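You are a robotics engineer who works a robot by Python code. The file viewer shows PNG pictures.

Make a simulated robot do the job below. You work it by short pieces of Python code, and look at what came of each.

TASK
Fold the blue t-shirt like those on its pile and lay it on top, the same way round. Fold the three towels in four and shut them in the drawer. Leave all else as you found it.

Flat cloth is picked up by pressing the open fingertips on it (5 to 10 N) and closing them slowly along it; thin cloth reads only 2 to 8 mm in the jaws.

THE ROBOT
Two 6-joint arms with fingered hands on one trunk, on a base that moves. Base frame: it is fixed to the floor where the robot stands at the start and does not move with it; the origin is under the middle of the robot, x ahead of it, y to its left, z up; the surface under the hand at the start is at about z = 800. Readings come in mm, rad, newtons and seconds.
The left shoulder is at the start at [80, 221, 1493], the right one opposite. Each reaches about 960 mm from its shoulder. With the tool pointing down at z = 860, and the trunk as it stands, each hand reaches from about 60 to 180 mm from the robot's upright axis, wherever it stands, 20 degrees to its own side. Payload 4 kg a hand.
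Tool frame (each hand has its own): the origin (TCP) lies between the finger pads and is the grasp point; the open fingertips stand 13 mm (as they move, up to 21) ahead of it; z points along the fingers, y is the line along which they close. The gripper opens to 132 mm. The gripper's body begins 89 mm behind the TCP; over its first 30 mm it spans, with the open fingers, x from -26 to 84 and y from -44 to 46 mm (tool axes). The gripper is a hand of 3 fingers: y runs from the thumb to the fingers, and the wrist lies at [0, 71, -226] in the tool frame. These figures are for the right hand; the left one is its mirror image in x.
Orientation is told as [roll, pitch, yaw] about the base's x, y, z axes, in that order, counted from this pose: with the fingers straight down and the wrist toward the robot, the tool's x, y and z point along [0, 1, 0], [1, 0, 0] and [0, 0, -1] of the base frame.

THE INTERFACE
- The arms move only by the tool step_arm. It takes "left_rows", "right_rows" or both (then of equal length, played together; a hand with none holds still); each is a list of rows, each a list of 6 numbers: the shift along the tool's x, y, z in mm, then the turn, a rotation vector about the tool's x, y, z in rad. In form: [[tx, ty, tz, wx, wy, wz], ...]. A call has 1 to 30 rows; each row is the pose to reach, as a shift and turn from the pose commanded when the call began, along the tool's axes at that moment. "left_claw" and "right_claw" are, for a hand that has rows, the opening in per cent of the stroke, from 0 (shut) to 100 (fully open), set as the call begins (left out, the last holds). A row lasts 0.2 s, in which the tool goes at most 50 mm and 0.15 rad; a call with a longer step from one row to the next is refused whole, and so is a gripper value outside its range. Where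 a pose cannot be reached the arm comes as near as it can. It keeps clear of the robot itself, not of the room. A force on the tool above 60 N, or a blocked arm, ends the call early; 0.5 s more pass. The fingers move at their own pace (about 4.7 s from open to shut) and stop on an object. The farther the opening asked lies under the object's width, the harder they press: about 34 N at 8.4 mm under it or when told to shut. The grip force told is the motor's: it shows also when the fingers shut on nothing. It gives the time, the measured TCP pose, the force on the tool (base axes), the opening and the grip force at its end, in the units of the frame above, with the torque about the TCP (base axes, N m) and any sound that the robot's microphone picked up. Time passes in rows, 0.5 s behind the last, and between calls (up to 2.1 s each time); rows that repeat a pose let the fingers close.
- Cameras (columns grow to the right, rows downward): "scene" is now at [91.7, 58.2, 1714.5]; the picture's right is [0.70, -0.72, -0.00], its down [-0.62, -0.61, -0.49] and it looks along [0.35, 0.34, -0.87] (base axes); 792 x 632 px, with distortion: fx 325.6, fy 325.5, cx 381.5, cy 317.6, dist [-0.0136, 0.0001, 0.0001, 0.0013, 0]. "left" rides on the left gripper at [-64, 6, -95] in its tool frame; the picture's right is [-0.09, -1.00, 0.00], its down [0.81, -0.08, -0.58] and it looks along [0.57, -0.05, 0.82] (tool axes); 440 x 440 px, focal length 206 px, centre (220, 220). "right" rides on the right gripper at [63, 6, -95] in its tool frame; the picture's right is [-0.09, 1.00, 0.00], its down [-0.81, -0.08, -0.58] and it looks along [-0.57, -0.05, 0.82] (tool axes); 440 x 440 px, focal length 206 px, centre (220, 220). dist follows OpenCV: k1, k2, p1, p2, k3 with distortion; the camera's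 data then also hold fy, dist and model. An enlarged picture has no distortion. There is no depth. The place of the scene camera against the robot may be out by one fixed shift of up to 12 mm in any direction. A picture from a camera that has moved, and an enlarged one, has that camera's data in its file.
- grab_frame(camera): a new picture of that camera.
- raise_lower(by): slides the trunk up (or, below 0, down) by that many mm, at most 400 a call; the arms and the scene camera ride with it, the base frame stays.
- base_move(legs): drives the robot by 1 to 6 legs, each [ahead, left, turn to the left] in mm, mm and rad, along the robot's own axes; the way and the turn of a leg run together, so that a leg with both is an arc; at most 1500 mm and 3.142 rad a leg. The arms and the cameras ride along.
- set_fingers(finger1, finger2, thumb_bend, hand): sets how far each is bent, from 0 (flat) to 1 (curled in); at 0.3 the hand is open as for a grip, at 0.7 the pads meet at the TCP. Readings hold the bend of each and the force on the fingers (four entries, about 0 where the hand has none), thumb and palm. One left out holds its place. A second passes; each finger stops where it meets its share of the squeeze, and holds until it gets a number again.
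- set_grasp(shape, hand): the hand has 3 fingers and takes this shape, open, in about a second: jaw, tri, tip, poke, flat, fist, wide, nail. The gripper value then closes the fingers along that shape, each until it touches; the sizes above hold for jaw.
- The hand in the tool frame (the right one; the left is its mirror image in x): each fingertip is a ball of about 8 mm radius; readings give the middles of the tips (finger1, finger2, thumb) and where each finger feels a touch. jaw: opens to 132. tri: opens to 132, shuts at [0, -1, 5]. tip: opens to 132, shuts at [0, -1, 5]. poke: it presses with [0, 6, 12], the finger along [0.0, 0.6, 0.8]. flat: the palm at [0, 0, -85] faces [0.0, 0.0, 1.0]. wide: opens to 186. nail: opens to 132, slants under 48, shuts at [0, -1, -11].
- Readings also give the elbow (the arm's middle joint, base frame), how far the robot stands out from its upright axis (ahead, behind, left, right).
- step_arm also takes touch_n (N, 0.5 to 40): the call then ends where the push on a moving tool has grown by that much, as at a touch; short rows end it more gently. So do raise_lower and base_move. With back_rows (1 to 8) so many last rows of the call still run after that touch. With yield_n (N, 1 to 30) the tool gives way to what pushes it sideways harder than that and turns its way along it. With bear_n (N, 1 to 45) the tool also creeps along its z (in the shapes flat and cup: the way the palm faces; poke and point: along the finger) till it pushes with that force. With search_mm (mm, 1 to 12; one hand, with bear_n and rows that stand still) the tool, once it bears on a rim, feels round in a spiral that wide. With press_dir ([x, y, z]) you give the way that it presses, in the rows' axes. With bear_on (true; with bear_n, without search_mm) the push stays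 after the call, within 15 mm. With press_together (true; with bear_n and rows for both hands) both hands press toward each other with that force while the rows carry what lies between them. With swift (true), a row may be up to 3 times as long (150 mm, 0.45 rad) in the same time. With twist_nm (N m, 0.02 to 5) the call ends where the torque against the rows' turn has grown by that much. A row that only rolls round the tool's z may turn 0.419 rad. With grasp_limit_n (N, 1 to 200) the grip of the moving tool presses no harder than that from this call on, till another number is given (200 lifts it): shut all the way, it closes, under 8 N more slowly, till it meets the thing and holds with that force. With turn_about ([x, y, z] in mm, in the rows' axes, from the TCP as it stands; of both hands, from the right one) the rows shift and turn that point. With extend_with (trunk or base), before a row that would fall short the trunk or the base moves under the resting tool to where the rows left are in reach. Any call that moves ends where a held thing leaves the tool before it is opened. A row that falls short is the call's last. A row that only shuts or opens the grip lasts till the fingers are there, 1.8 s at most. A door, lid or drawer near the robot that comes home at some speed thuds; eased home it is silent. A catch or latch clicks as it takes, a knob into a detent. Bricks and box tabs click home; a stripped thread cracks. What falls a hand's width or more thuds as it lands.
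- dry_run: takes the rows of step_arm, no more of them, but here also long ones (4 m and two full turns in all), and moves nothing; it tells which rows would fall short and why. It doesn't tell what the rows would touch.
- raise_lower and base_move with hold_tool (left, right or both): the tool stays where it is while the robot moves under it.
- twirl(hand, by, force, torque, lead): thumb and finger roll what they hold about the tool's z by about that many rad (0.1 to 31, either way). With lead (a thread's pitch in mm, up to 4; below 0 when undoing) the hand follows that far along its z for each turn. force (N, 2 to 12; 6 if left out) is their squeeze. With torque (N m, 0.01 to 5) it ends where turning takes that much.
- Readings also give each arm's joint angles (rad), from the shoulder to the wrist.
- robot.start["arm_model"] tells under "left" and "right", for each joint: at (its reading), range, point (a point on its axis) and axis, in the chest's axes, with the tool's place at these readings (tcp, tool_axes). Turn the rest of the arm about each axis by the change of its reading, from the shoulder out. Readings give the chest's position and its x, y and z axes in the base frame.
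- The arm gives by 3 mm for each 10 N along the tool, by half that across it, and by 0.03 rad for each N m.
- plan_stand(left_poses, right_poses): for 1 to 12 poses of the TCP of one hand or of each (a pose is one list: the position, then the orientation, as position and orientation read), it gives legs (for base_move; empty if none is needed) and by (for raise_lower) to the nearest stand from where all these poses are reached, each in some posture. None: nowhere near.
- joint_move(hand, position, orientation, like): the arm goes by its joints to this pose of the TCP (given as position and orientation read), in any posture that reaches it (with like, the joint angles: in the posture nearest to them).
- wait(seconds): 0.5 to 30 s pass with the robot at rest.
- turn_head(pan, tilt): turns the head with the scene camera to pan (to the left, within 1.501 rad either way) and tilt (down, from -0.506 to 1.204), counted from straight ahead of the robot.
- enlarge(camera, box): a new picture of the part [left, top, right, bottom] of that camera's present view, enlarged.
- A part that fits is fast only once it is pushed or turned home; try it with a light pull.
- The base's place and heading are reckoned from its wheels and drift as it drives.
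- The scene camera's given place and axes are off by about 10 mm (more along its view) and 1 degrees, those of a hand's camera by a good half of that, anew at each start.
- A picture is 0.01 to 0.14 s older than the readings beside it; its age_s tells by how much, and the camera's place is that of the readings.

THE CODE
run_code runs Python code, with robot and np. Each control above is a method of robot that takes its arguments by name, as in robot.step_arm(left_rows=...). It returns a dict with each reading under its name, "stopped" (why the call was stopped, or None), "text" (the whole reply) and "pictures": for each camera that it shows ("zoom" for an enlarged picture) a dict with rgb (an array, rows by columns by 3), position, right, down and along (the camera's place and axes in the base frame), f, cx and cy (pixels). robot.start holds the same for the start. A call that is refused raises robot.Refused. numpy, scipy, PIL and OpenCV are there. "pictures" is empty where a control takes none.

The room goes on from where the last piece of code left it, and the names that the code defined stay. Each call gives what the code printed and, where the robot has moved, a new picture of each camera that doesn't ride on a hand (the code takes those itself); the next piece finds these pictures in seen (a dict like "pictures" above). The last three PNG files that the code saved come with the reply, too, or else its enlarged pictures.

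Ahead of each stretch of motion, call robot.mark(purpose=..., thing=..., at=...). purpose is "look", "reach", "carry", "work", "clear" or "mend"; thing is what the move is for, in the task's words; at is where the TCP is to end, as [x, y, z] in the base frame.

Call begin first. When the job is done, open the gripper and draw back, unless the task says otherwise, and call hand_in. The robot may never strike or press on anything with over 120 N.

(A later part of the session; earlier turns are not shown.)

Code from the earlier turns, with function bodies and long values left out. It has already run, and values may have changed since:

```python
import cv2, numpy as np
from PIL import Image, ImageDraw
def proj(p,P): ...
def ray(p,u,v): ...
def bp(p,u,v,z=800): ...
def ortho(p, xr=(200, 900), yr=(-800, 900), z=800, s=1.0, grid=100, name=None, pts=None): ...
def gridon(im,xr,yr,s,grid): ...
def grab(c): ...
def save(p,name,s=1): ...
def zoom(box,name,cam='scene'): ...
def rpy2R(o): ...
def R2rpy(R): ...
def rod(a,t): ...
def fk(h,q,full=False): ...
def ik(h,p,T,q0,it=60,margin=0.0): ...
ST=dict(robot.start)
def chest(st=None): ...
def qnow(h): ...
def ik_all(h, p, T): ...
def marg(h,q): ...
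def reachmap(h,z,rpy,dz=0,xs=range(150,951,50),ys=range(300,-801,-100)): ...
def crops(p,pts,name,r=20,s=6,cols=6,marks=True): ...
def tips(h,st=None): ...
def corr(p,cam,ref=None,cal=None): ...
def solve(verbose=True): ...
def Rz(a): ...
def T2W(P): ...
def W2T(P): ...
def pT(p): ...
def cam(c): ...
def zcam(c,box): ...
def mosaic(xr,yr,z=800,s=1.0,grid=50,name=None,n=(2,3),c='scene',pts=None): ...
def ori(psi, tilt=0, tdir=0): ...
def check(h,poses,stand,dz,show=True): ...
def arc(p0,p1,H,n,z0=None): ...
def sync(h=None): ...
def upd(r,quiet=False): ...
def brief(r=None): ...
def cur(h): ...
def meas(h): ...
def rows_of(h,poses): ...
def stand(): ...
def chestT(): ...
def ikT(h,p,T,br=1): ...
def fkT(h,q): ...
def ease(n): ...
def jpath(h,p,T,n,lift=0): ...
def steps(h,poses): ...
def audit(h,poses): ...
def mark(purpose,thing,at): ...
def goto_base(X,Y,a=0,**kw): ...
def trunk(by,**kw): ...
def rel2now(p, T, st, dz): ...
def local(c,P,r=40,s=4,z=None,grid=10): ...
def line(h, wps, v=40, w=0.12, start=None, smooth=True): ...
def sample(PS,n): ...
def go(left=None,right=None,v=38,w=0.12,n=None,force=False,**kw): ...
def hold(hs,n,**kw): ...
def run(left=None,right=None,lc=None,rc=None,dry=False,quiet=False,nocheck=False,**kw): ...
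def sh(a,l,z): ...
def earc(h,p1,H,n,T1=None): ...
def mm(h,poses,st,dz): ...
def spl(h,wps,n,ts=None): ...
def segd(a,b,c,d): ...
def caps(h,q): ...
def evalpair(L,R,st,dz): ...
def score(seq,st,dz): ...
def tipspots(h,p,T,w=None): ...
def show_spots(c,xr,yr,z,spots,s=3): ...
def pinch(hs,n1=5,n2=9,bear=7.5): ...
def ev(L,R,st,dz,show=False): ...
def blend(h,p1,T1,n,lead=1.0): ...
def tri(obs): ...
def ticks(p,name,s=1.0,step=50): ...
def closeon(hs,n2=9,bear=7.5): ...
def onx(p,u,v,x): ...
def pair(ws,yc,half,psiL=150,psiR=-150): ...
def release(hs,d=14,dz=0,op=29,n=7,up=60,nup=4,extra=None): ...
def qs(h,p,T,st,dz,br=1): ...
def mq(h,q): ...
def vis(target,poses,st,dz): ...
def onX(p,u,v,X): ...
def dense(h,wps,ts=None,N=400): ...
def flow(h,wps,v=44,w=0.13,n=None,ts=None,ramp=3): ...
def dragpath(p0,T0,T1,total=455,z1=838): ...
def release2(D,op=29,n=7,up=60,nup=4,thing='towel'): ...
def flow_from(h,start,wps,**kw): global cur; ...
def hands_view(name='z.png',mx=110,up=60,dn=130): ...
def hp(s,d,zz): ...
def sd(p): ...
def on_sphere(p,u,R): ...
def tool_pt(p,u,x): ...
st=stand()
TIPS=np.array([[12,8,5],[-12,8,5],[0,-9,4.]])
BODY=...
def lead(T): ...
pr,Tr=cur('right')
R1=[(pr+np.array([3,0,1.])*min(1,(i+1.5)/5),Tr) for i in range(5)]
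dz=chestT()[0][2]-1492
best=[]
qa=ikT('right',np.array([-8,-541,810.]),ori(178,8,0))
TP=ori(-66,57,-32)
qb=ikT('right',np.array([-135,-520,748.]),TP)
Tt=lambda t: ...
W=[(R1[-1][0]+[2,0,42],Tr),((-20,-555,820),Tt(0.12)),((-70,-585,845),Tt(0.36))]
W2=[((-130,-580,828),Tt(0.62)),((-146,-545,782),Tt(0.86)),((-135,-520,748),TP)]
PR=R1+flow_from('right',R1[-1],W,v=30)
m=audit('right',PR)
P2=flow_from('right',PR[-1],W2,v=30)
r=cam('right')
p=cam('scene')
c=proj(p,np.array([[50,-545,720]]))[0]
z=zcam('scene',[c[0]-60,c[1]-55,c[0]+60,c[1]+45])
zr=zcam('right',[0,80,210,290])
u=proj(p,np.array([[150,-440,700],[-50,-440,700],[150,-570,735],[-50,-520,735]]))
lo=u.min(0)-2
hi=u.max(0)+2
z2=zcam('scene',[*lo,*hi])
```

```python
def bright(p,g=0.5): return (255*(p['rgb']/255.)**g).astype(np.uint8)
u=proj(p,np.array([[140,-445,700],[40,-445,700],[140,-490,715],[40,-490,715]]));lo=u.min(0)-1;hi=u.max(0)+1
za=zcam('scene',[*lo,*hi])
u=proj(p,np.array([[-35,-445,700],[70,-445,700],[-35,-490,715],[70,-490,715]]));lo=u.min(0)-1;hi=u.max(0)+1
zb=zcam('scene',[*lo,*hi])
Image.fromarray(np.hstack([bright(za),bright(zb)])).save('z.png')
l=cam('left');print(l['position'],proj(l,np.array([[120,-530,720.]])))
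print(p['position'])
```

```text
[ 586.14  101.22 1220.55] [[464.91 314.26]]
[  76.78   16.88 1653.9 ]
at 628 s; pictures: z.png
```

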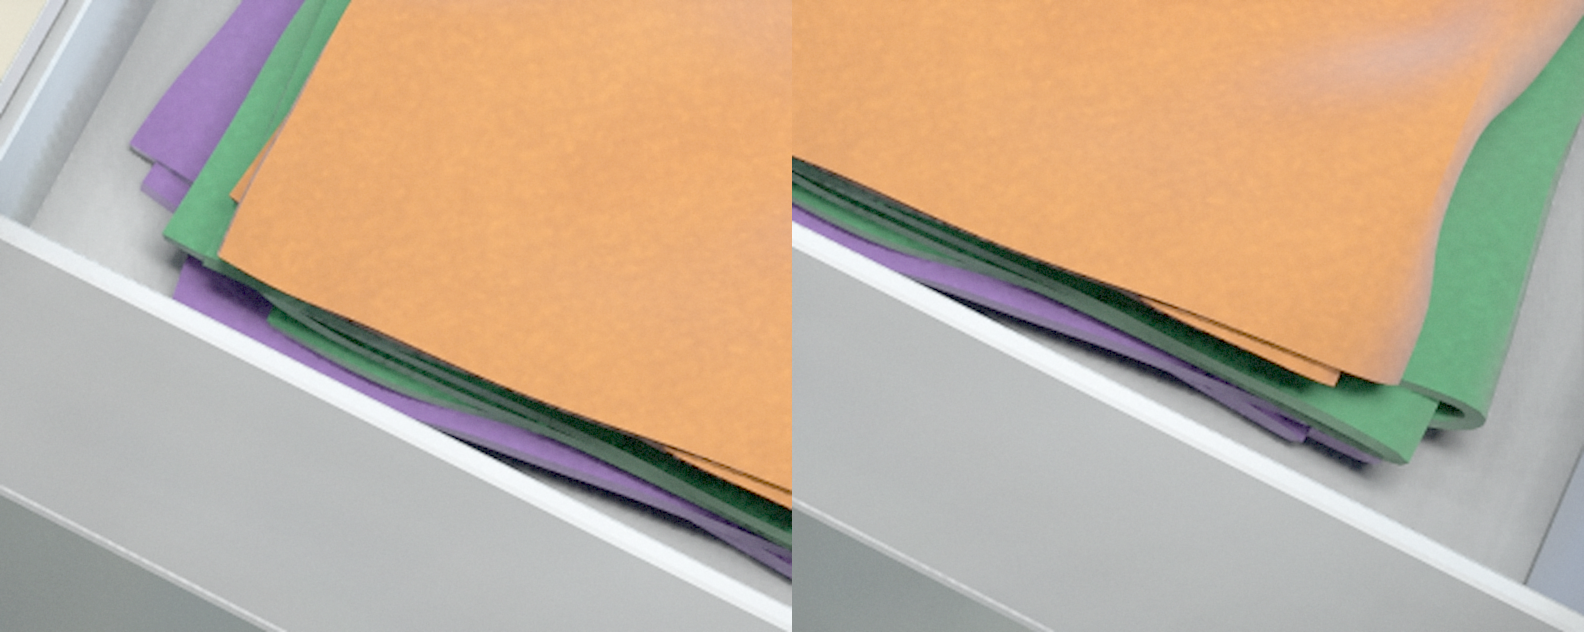

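```python
from scipy import ndimage as ndi
xr=(150,-50);yr=(-645,-445);S_=3
xs=np.arange(xr[0],xr[1],-1/S_);ys=np.arange(yr[1],yr[0],-1/S_)
GX,GY=np.meshgrid(xs,ys,indexing='ij')
u=proj(p,np.array([[x,y,zz] for x in xr for y in yr for zz in (700,735)]));lo=u.min(0);hi=u.max(0)
def avgz(c,box,n=6):
    a=[zcam(c,box) for i in range(n)];o=dict(a[0]);o['g']=np.mean([np.log(x['rgb'].astype(np.float32).sum(2)+10) for x in a],0).astype(np.float32);return o
ZS=avgz('scene',[*lo,*hi]);ZR=avgz('right',[0,85,205,290])
def rect(Z,zz,d=(0,0)):
    uv=proj(Z,np.stack([GX+d[0],GY+d[1],np.full_like(GX,zz)],-1)).astype(np.float32)
    g=cv2.remap(Z['g'],uv[...,0],uv[...,1],cv2.INTER_LINEAR)
    g=cv2.GaussianBlur(g,(0,0),1.6)-cv2.GaussianBlur(g,(0,0),6)
    return np.clip(g,-0.02,0.02)
def ncc(a,b,s=11):
    G=lambda x: cv2.GaussianBlur(x,(0,0),s);return G(a*b)/np.sqrt(G(a*a)*G(b*b)+1e-14)
zs_=np.arange(680,752,1.0)
A=[rect(ZS,zz) for zz in zs_];B=[rect(ZR,zz) for zz in zs_]
inner=(GX<120)&(GX>-10)&(GY<-475)&(GY>-615)
sc=[]
for dx in np.arange(-30,31,3):
    V=np.stack([ncc(a,np.roll(b,dx,0)) for a,b in zip(A[::1],B[::1])]);sc.append((float(V.max(0)[inner].mean()),dx))
print([(round(a,2),int(b)) for a,b in sc])
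Image.fromarray(np.hstack([np.clip(128+A[35]*6000,0,255),np.clip(128+B[35]*6000,0,255)]).astype(np.uint8)).save('o.png')
```

```text
[(0.36, -30), (0.31, -27), (0.29, -24), (0.29, -21), (0.29, -18), (0.29, -15), (0.3, -12), (0.3, -9), (0.29, -6), (0.29, -3), (0.29, 0), (0.3, 3), (0.3, 6), (0.29, 9), (0.29, 12), (0.29, 15), (0.29, 18), (0.3, 21), (0.3, 24), (0.3, 27), (0.3, 30)]
at 628 s; pictures: o.png
```

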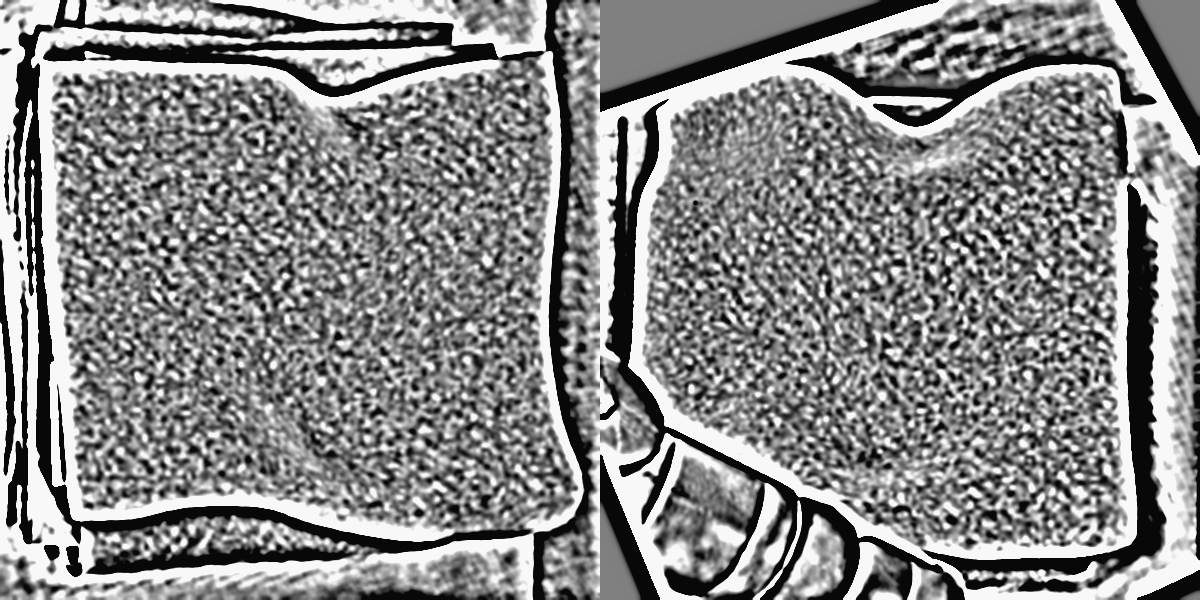

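```python
Vs={}
for dx in np.arange(-54,-23,2):
    Vs[dx]=np.stack([ncc(a,np.roll(b,dx,0),8) for a,b in zip(A,B)]).astype(np.float32)
print([(int(d),round(float(V.max(0)[inner].mean()),2)) for d,V in Vs.items()])
bd=max(Vs,key=lambda d:Vs[d].max(0)[inner].mean())
V=np.max([Vs[d] for d in Vs if abs(d-bd)<=4],0)
Hm=ndi.median_filter(zs_[V.argmax(0)],15);conf=V.max(0)
im=cv2.applyColorMap(np.clip((Hm-690)/55*255,0,255).astype(np.uint8),cv2.COLORMAP_TURBO)[...,::-1].copy();im[conf<0.42]=0
im=cv2.resize(im,None,fx=1.6,fy=1.6,interpolation=cv2.INTER_NEAREST)
for i in range(30,600,45):
    for j in range(30,600,45):
        if conf[i,j]>0.42: cv2.putText(im,'%d'%Hm[i,j],(int(j*1.6)-14,int(i*1.6)+4),0,0.48,(255,255,255),1,cv2.LINE_AA)
for j in range(30,600,45): cv2.putText(im,'%d'%ys[j],(int(j*1.6)-20,12),0,0.42,(255,0,255),1,cv2.LINE_AA);cv2.putText(im,'%d'%xs[j],(0,int(j*1.6)+4),0,0.42,(255,0,255),1,cv2.LINE_AA)
Image.fromarray(im).save('o.png')
```

```text
[(-54, 0.39), (-52, 0.4), (-50, 0.39), (-48, 0.39), (-46, 0.4), (-44, 0.4), (-42, 0.41), (-40, 0.43), (-38, 0.44), (-36, 0.44), (-34, 0.45), (-32, 0.46), (-30, 0.44), (-28, 0.41), (-26, 0.38), (-24, 0.38)]
at 628 s; pictures: o.png
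```

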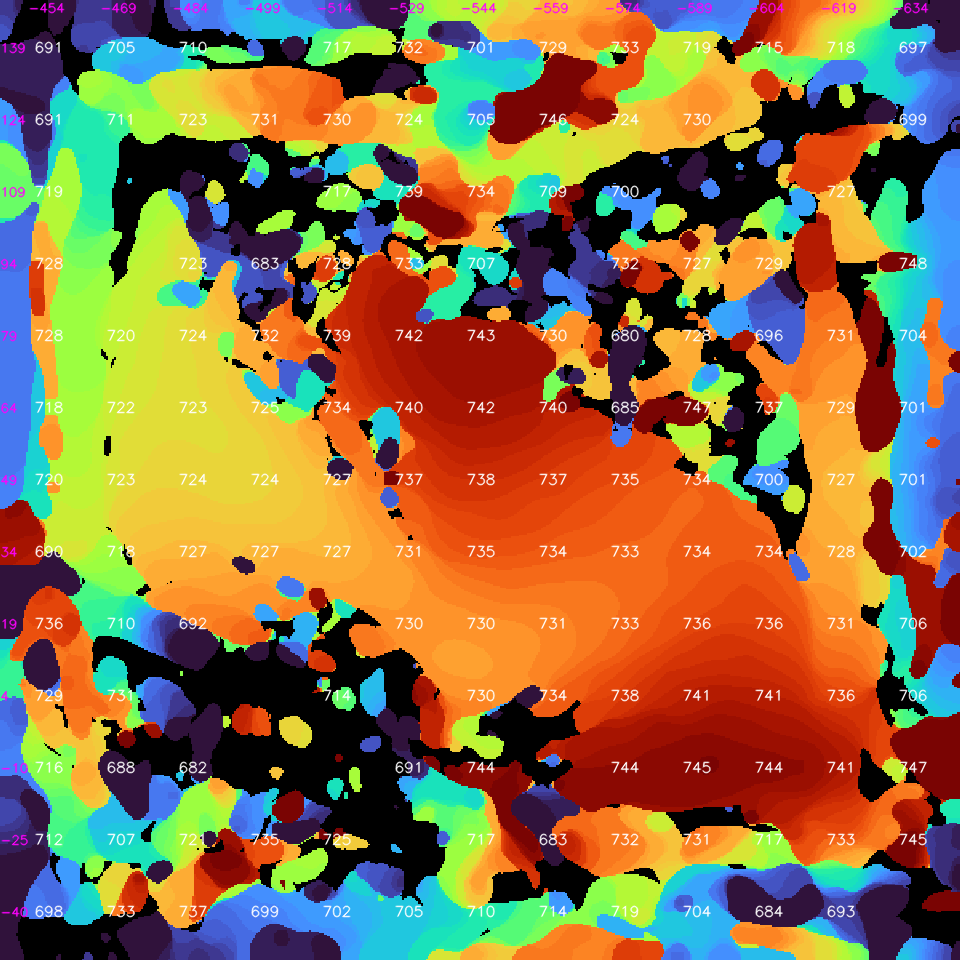

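```python
W2=[((-132,-580,828),Tt(0.62)),((-146,-545,782),Tt(0.86)),((-128,-520,746),TP)]
PR=flow('right',W2,v=32,w=0.135);m=audit('right',PR)
# clearance of the hand to the front panel (X' -95..-73, top 769) and the handle
def clear(P):
    out=[]
    for pp,T in P:
        d=1e9
        for c,rr in BODY+[(t,8) for t in TIPS]+[((12,20,5),8),((-12,20,5),8),((0,-21,4),8)]:
            q=pp+T@np.array(c,float)
            d=min(d,np.hypot(max(-95-q[0],q[0]+73,0),max(q[2]-769,0))-rr,np.hypot(max(-135-q[0],0),max(q[2]-706,0))-rr)
        out.append(round(float(d)))
    return out
print(clear(PR))
assert m>0.05 and min(clear(PR))>5
mark('reach','drawer',W2[-1][0])
run(None,PR,rc=0)
r=cam('right');save(r,'h.png',2)
```

```text
right n 14 steps [17.36  0.12] min margin 0.21 at 3 min z 746 elbow z 1079
[59, 59, 56, 52, 48, 45, 42, 39, 37, 38, 30, 21, 14, 11]
t=631.6 stopped=None
  left p=[588.3, 86.2, 1106.2] F=[1.5, 0.0, -0.2] w=38.7 g=0.1 ff=[0.1, 0.0, 0.0, 0.0, 0.0, 0.1] q=[0.53, -0.06, 2.39, 0.94, -1.79, 1.51]
  right p=[-127.9, -519.5, 745.6] F=[1.9, 0.9, 0.9] w=0.0 g=3.2 ff=[0.0, 0.0, 0.0, 0.0, 0.0, 0.0] q=[1.55, 0.22, 0.92, 0.35, -1.55, -1.28]
  TEXT: right joints allow a turn about the tool's z of: [0.698, -1.571]
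at 632 s; pictures: scene, h.png
```

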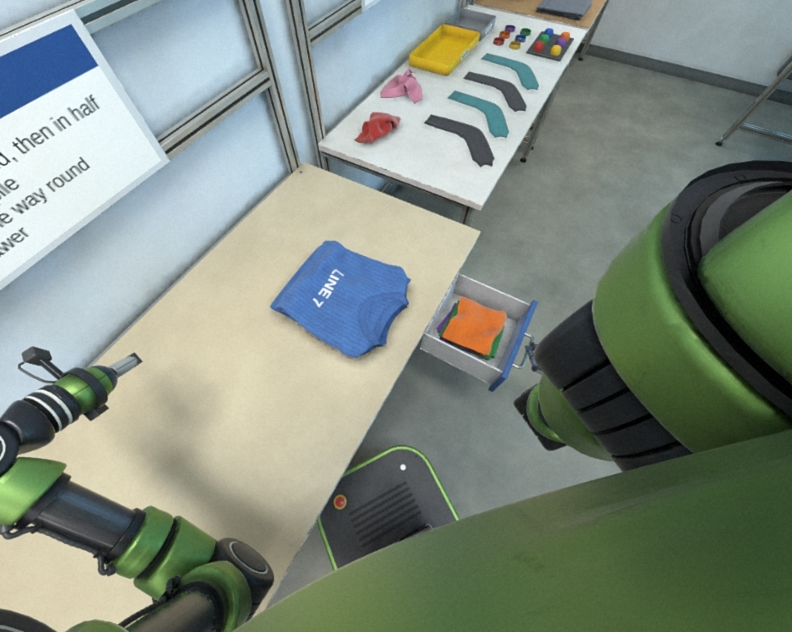

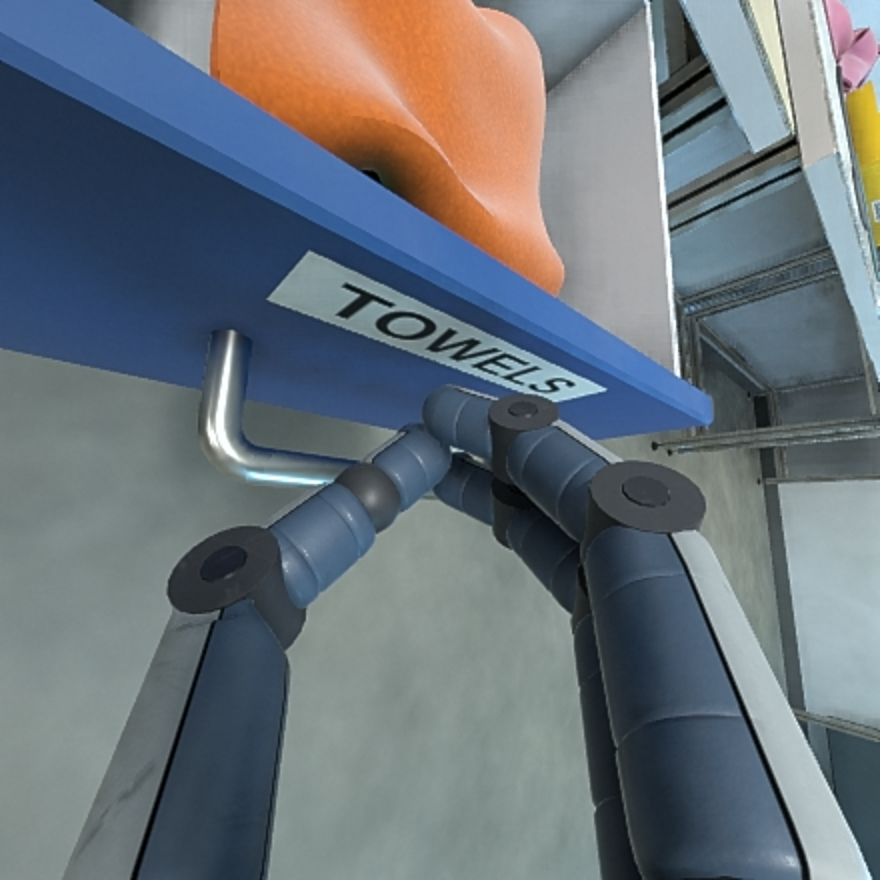

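```python
def onX(p,u,X):
    d=ray(p,*u);o=np.array(p['position']);return np.round(o+d*(X-o[0])/d[0])
print(r['position'],[onX(r,(400/2,125/2),X) for X in (-22,-12,0)],[onX(r,(560/2,268/2),X) for X in (-25,-10)],[onX(r,(530/2,35/2),X) for X in (110,128)])
print(ST['right_fingertips'])
P0,T0=meas('right');ft=P0+np.array(ST['right_fingertips'])@T0.T;print(np.round(ft))
```

```text
[-145.17 -445.37  833.44] [array([ -22., -507.,  737.]), array([ -12., -512.,  729.]), array([   0., -518.,  720.])] [array([ -25., -609.,  730.]), array([ -10., -629.,  717.])] [array([ 110., -596.,  724.]), array([ 128., -606.,  716.])]
[[12.0, 5.9, 5.3], [-11.6, 5.5, 5.2], [-0.5, -4.2, 2.7]]
[[-115. -520.  752.]
 [-132. -532.  741.]
 [-127. -518.  741.]]
at 632 s; pictures: none, as the robot has not moved
```

```python
ax=np.array([1,-0.017,0]);p0,_=cur('right')
d=[4,10,17,27,43,65,91,119,147,175,201,224,243,256,263,266]
PR=[(p0+ax*x,TP) for x in d];m=audit('right',PR)
mark('work','drawer',PR[-1][0])
run(None,PR)
r=cam('right');save(r,'h.png',2)
p=cam('scene');c=proj(p,np.array([[160,-545,750]]))[0]
z=zcam('scene',[c[0]-55,c[1]-55,c[0]+65,c[1]+55]);save(z,'z.png',1.3)
```

```text
right n 16 steps [28.  0.] min margin 0.33 at 0 min z 746 elbow z 1076
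t=635.3 stopped=None
  left p=[588.3, 86.3, 1106.4] F=[1.5, -0.3, -0.3] w=38.7 g=0.0 ff=[0.1, 0.1, 0.0, 0.0, 0.0, 0.0] q=[0.53, -0.06, 2.39, 0.94, -1.79, 1.51]
  right p=[135.2, -525.6, 745.9] F=[-4.4, -1.7, 1.4] w=0.0 g=2.7 ff=[7.9, 0.0, 0.0, 0.0, 0.0, 0.0] q=[0.87, 0.02, 1.18, 0.53, -1.32, -0.68]
  TEXT: right joints allow a turn about the tool's z of: [3.84, -1.92]
at 636 s; pictures: scene, h.png, z.png
```

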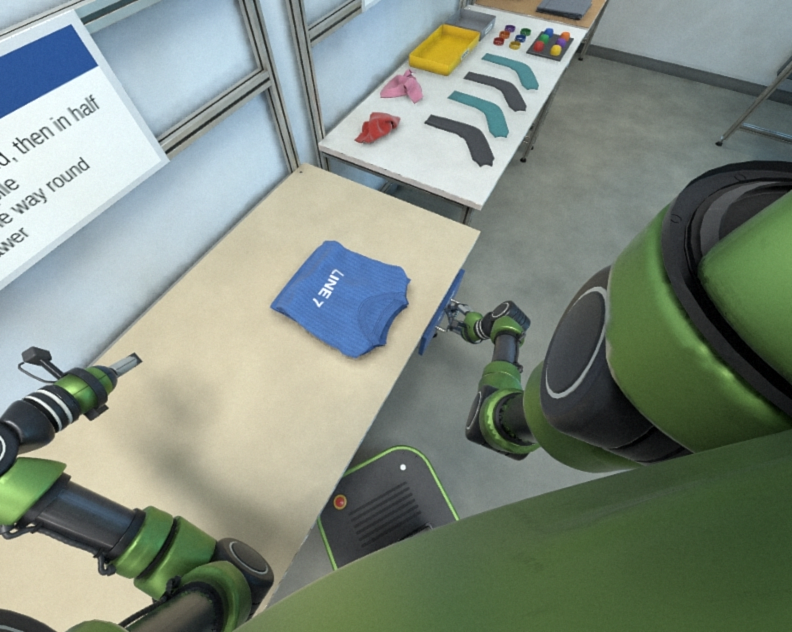

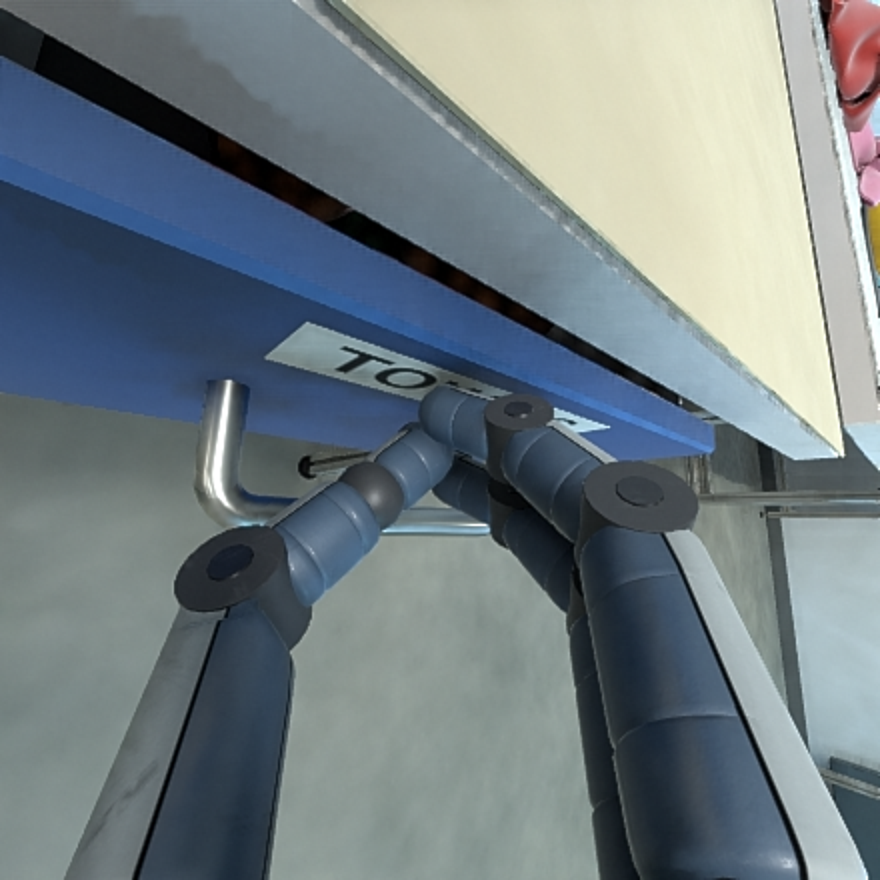

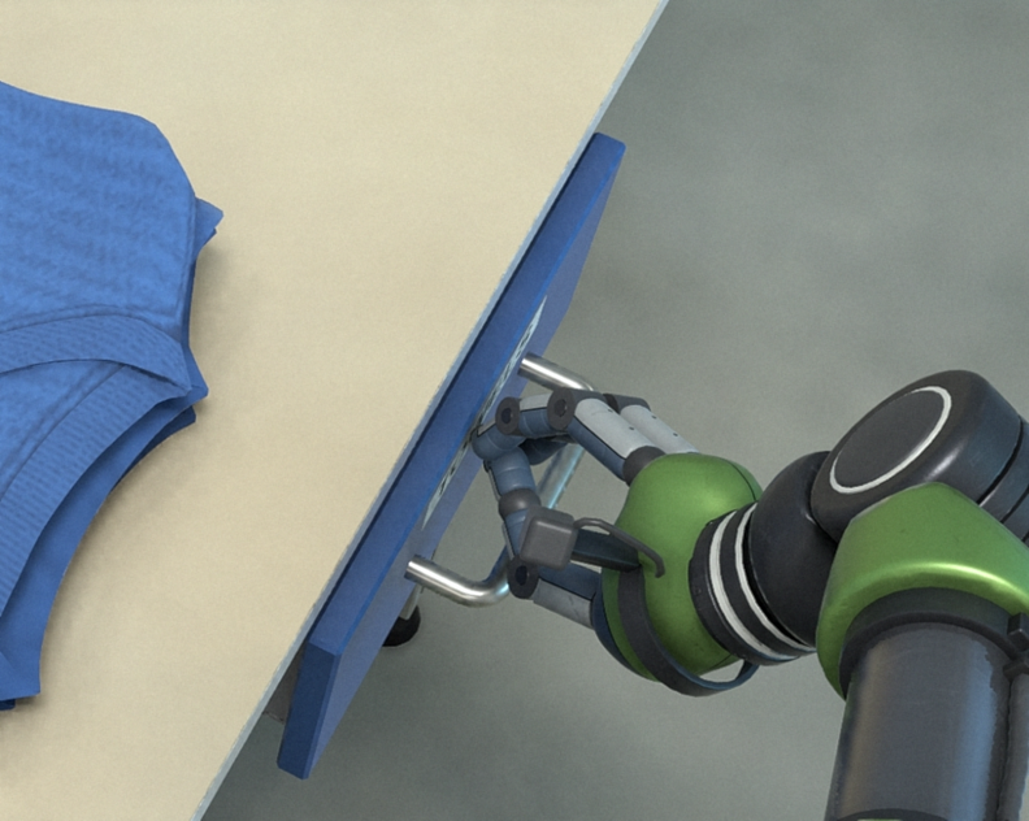

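```python
p0,_=cur('right')
PR=[(p0+ax*x,TP) for x in np.arange(3,34,3.0)]
mark('work','drawer',p0+ax*22)
run(None,PR,touch_n=9)
r=cam('right');save(r,'h.png',2)
p=cam('scene');c=proj(p,np.array([[160,-545,750]]))[0]
z=zcam('scene',[c[0]-55,c[1]-55,c[0]+65,c[1]+55]);save(z,'z.png',1.3)
```

```text
t=638.4 stopped=stopped in row 11 (right hand): the force on the tool changed by as much as was asked; the commanded pose now lies on the row's line, as far along as the tool got
  left p=[588.7, 86.6, 1106.2] F=[1.4, -0.3, -0.4] w=38.7 g=0.1 ff=[0.1, 0.0, 0.0, 0.0, 0.0, 0.0] q=[0.53, -0.06, 2.39, 0.94, -1.79, 1.51]
  right p=[156.8, -526.6, 746.1] F=[-5.2, -1.5, 1.1] w=0.0 g=2.8 ff=[9.5, 0.0, 0.1, 0.1, 0.1, 0.1] q=[0.81, 0.03, 1.18, 0.54, -1.29, -0.62]
  TEXT: right joints allow a turn about the tool's z of: [3.665, -1.92] | heard: thud | stopped in row 11 (right hand): the force on the tool changed by as much as was asked; the commanded pose now lies on the row's line, as far along as the tool got
at 639 s; pictures: scene, h.png, z.png
```

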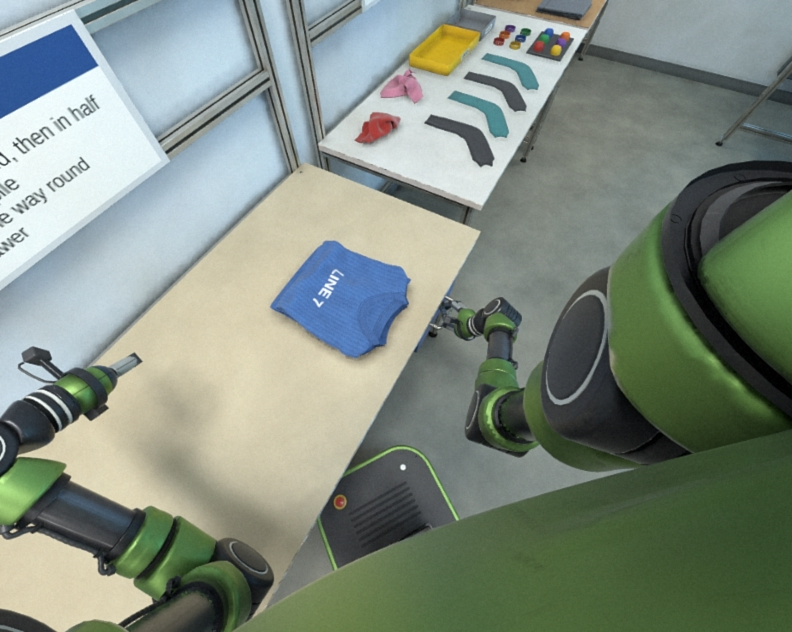

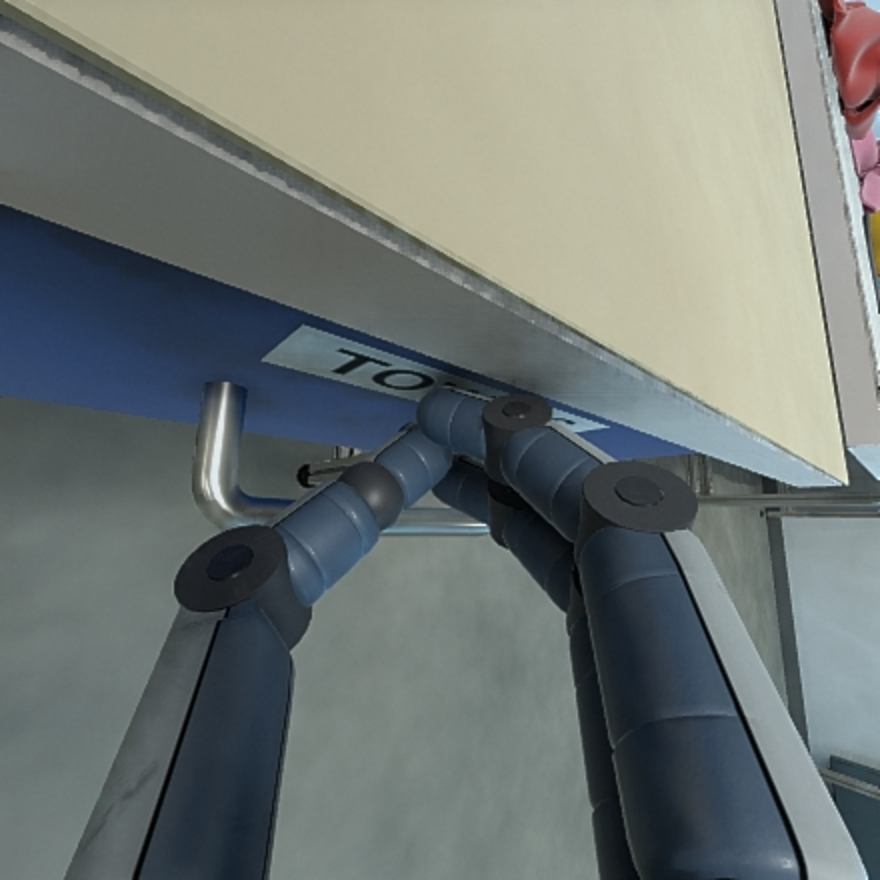

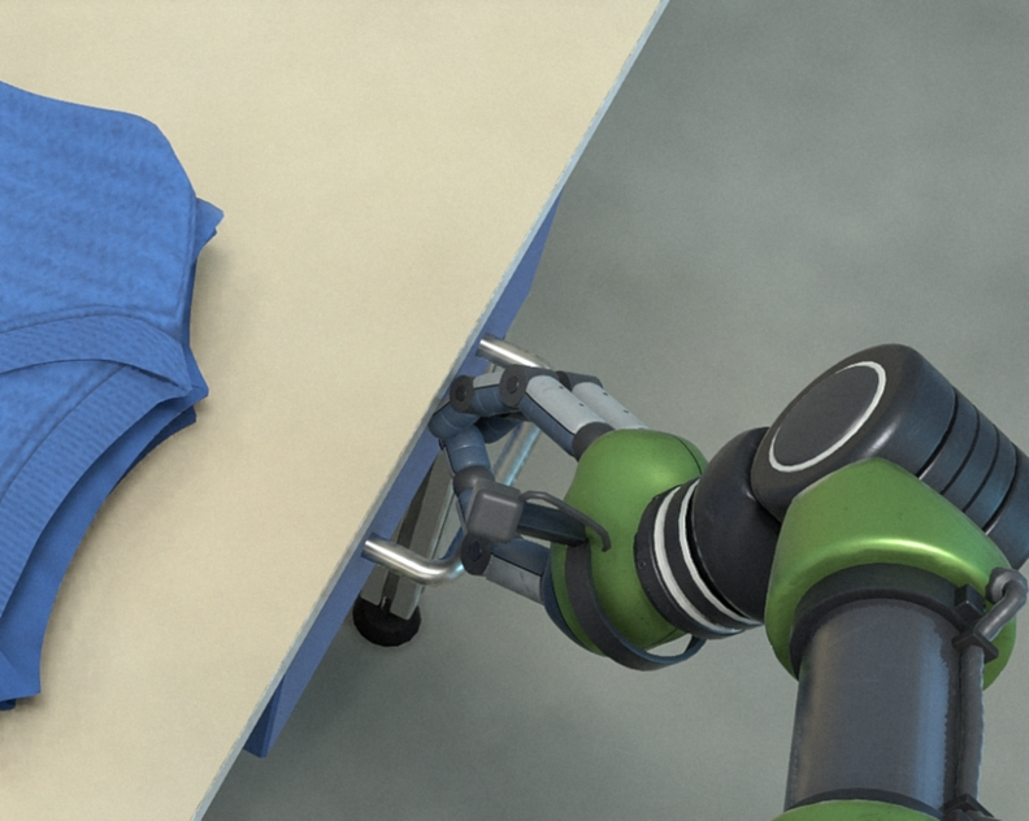

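```python
p0,_=cur('right')
W=[(p0+[-45,4,14],TP),((40,-510,840),ori(-66,55,-38)),((10,-490,900),ori(-66,55,-42))]
PR=flow('right',W,v=20);m=audit('right',PR)
assert m>0.05
mark('clear','drawer',W[-1][0])
run([cur('left')]*len(PR),PR,lc=60,rc=60)
r=cam('right');save(r,'h.png',2)
p=cam('scene');c=proj(p,np.array([[300,-450,800]]))[0]
z=zcam('scene',[c[0]-115,c[1]-95,c[0]+125,c[1]+95]);save(z,'z.png',1.3)
mosaic((90,680),(-720,-150),z=865,s=1.7,name='m.png')
```

```text
right n 14 steps [19.74  0.02] min margin 0.24 at 13 min z 747 elbow z 1074
t=642.7 stopped=None
  left p=[588.8, 86.6, 1106.0] F=[1.5, 0.1, -0.3] w=79.0 g=0.0 ff=[0.0, 0.0, 0.0, 0.0, 0.0, 0.0] q=[0.53, -0.06, 2.39, 0.94, -1.79, 1.51]
  right p=[9.8, -490.2, 898.4] F=[1.7, 1.0, 0.7] w=79.4 g=0.1 ff=[0.1, 0.0, 0.0, 0.0, 0.1, 0.1] q=[1.21, -0.22, 1.91, 0.41, -1.78, -0.74]
  TEXT: left joints allow a turn about the tool's z of: [0.175, -1.396] | right joints allow a turn about the tool's z of: [3.84, -1.92]
at 643 s; pictures: scene, h.png, z.png, m.png
```

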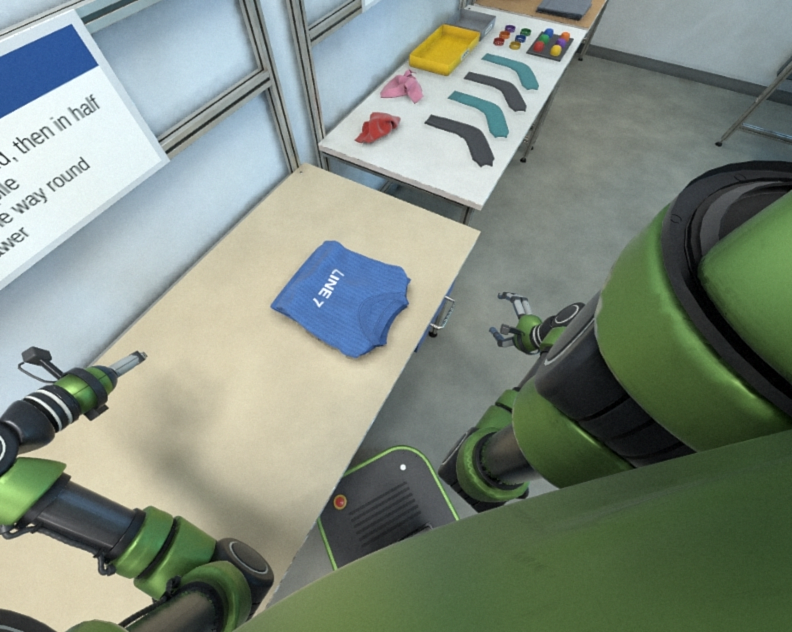

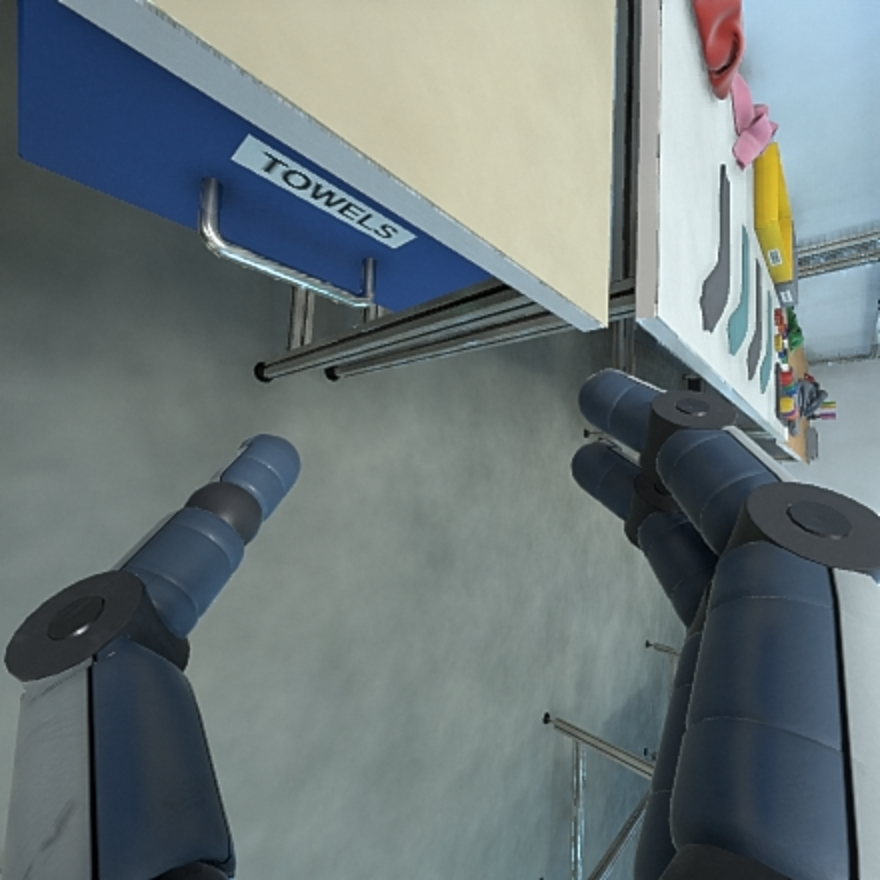

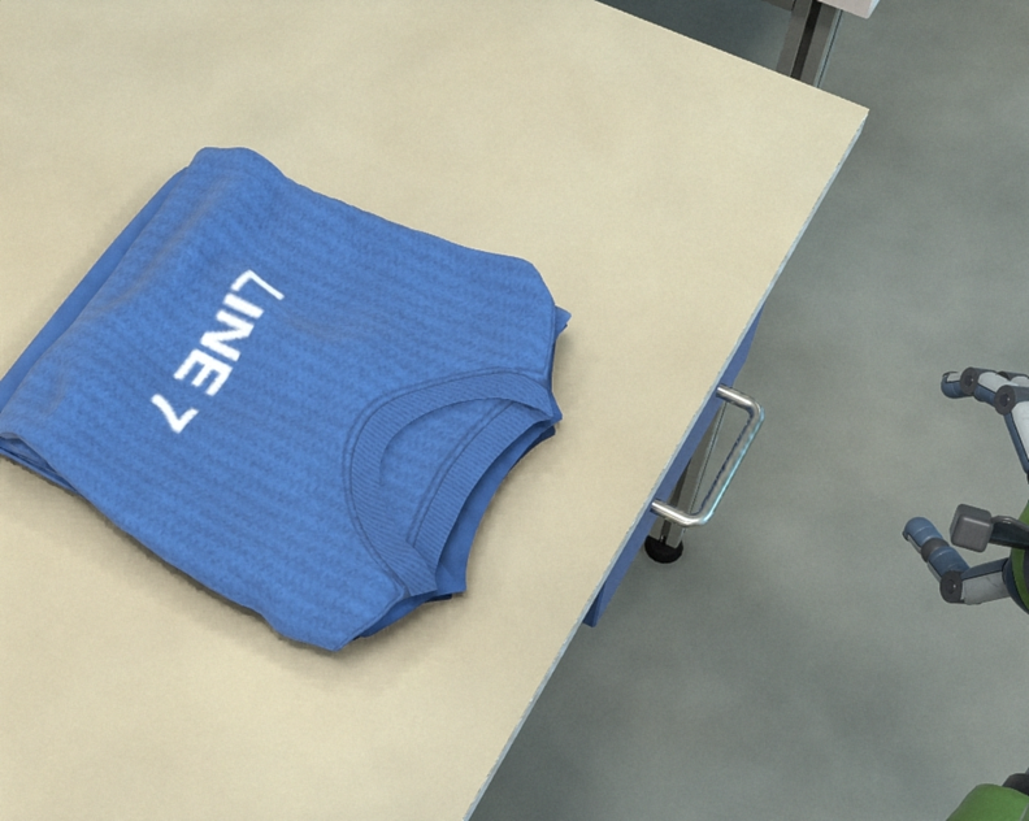

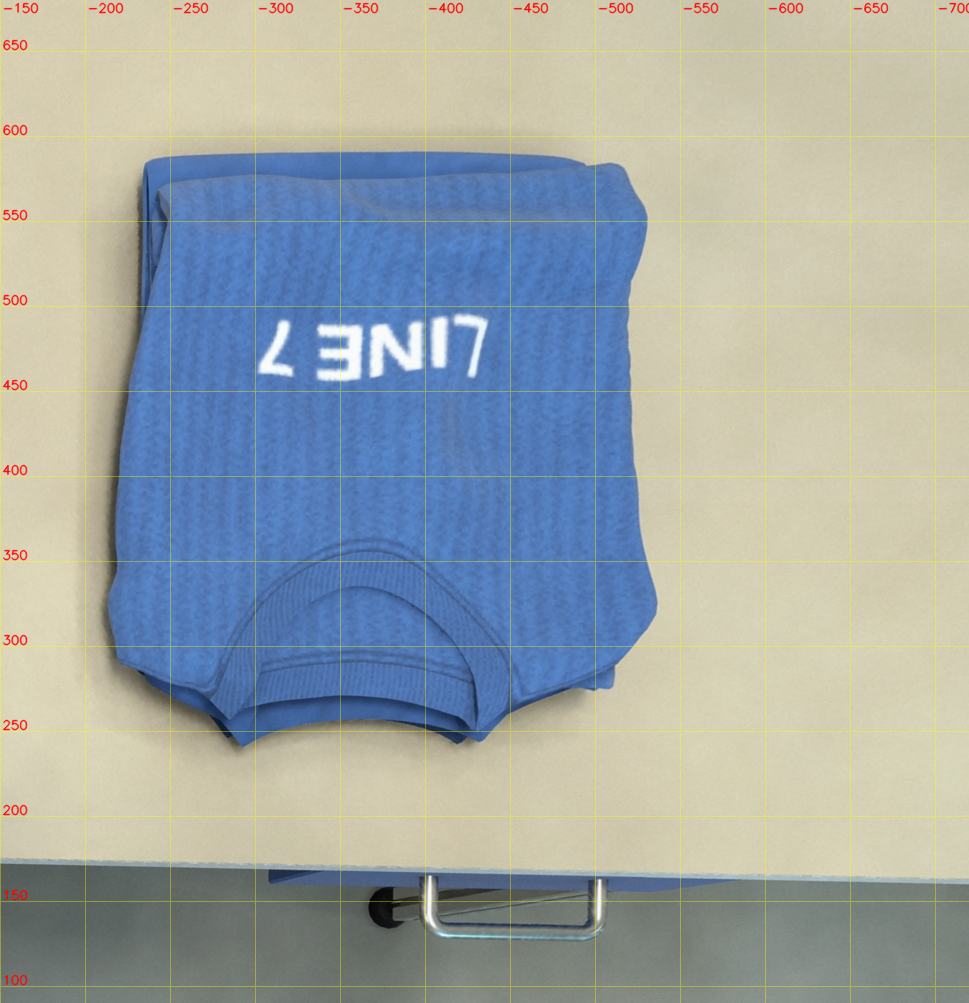

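Request:
hand_in()

```text
Handed in.
```

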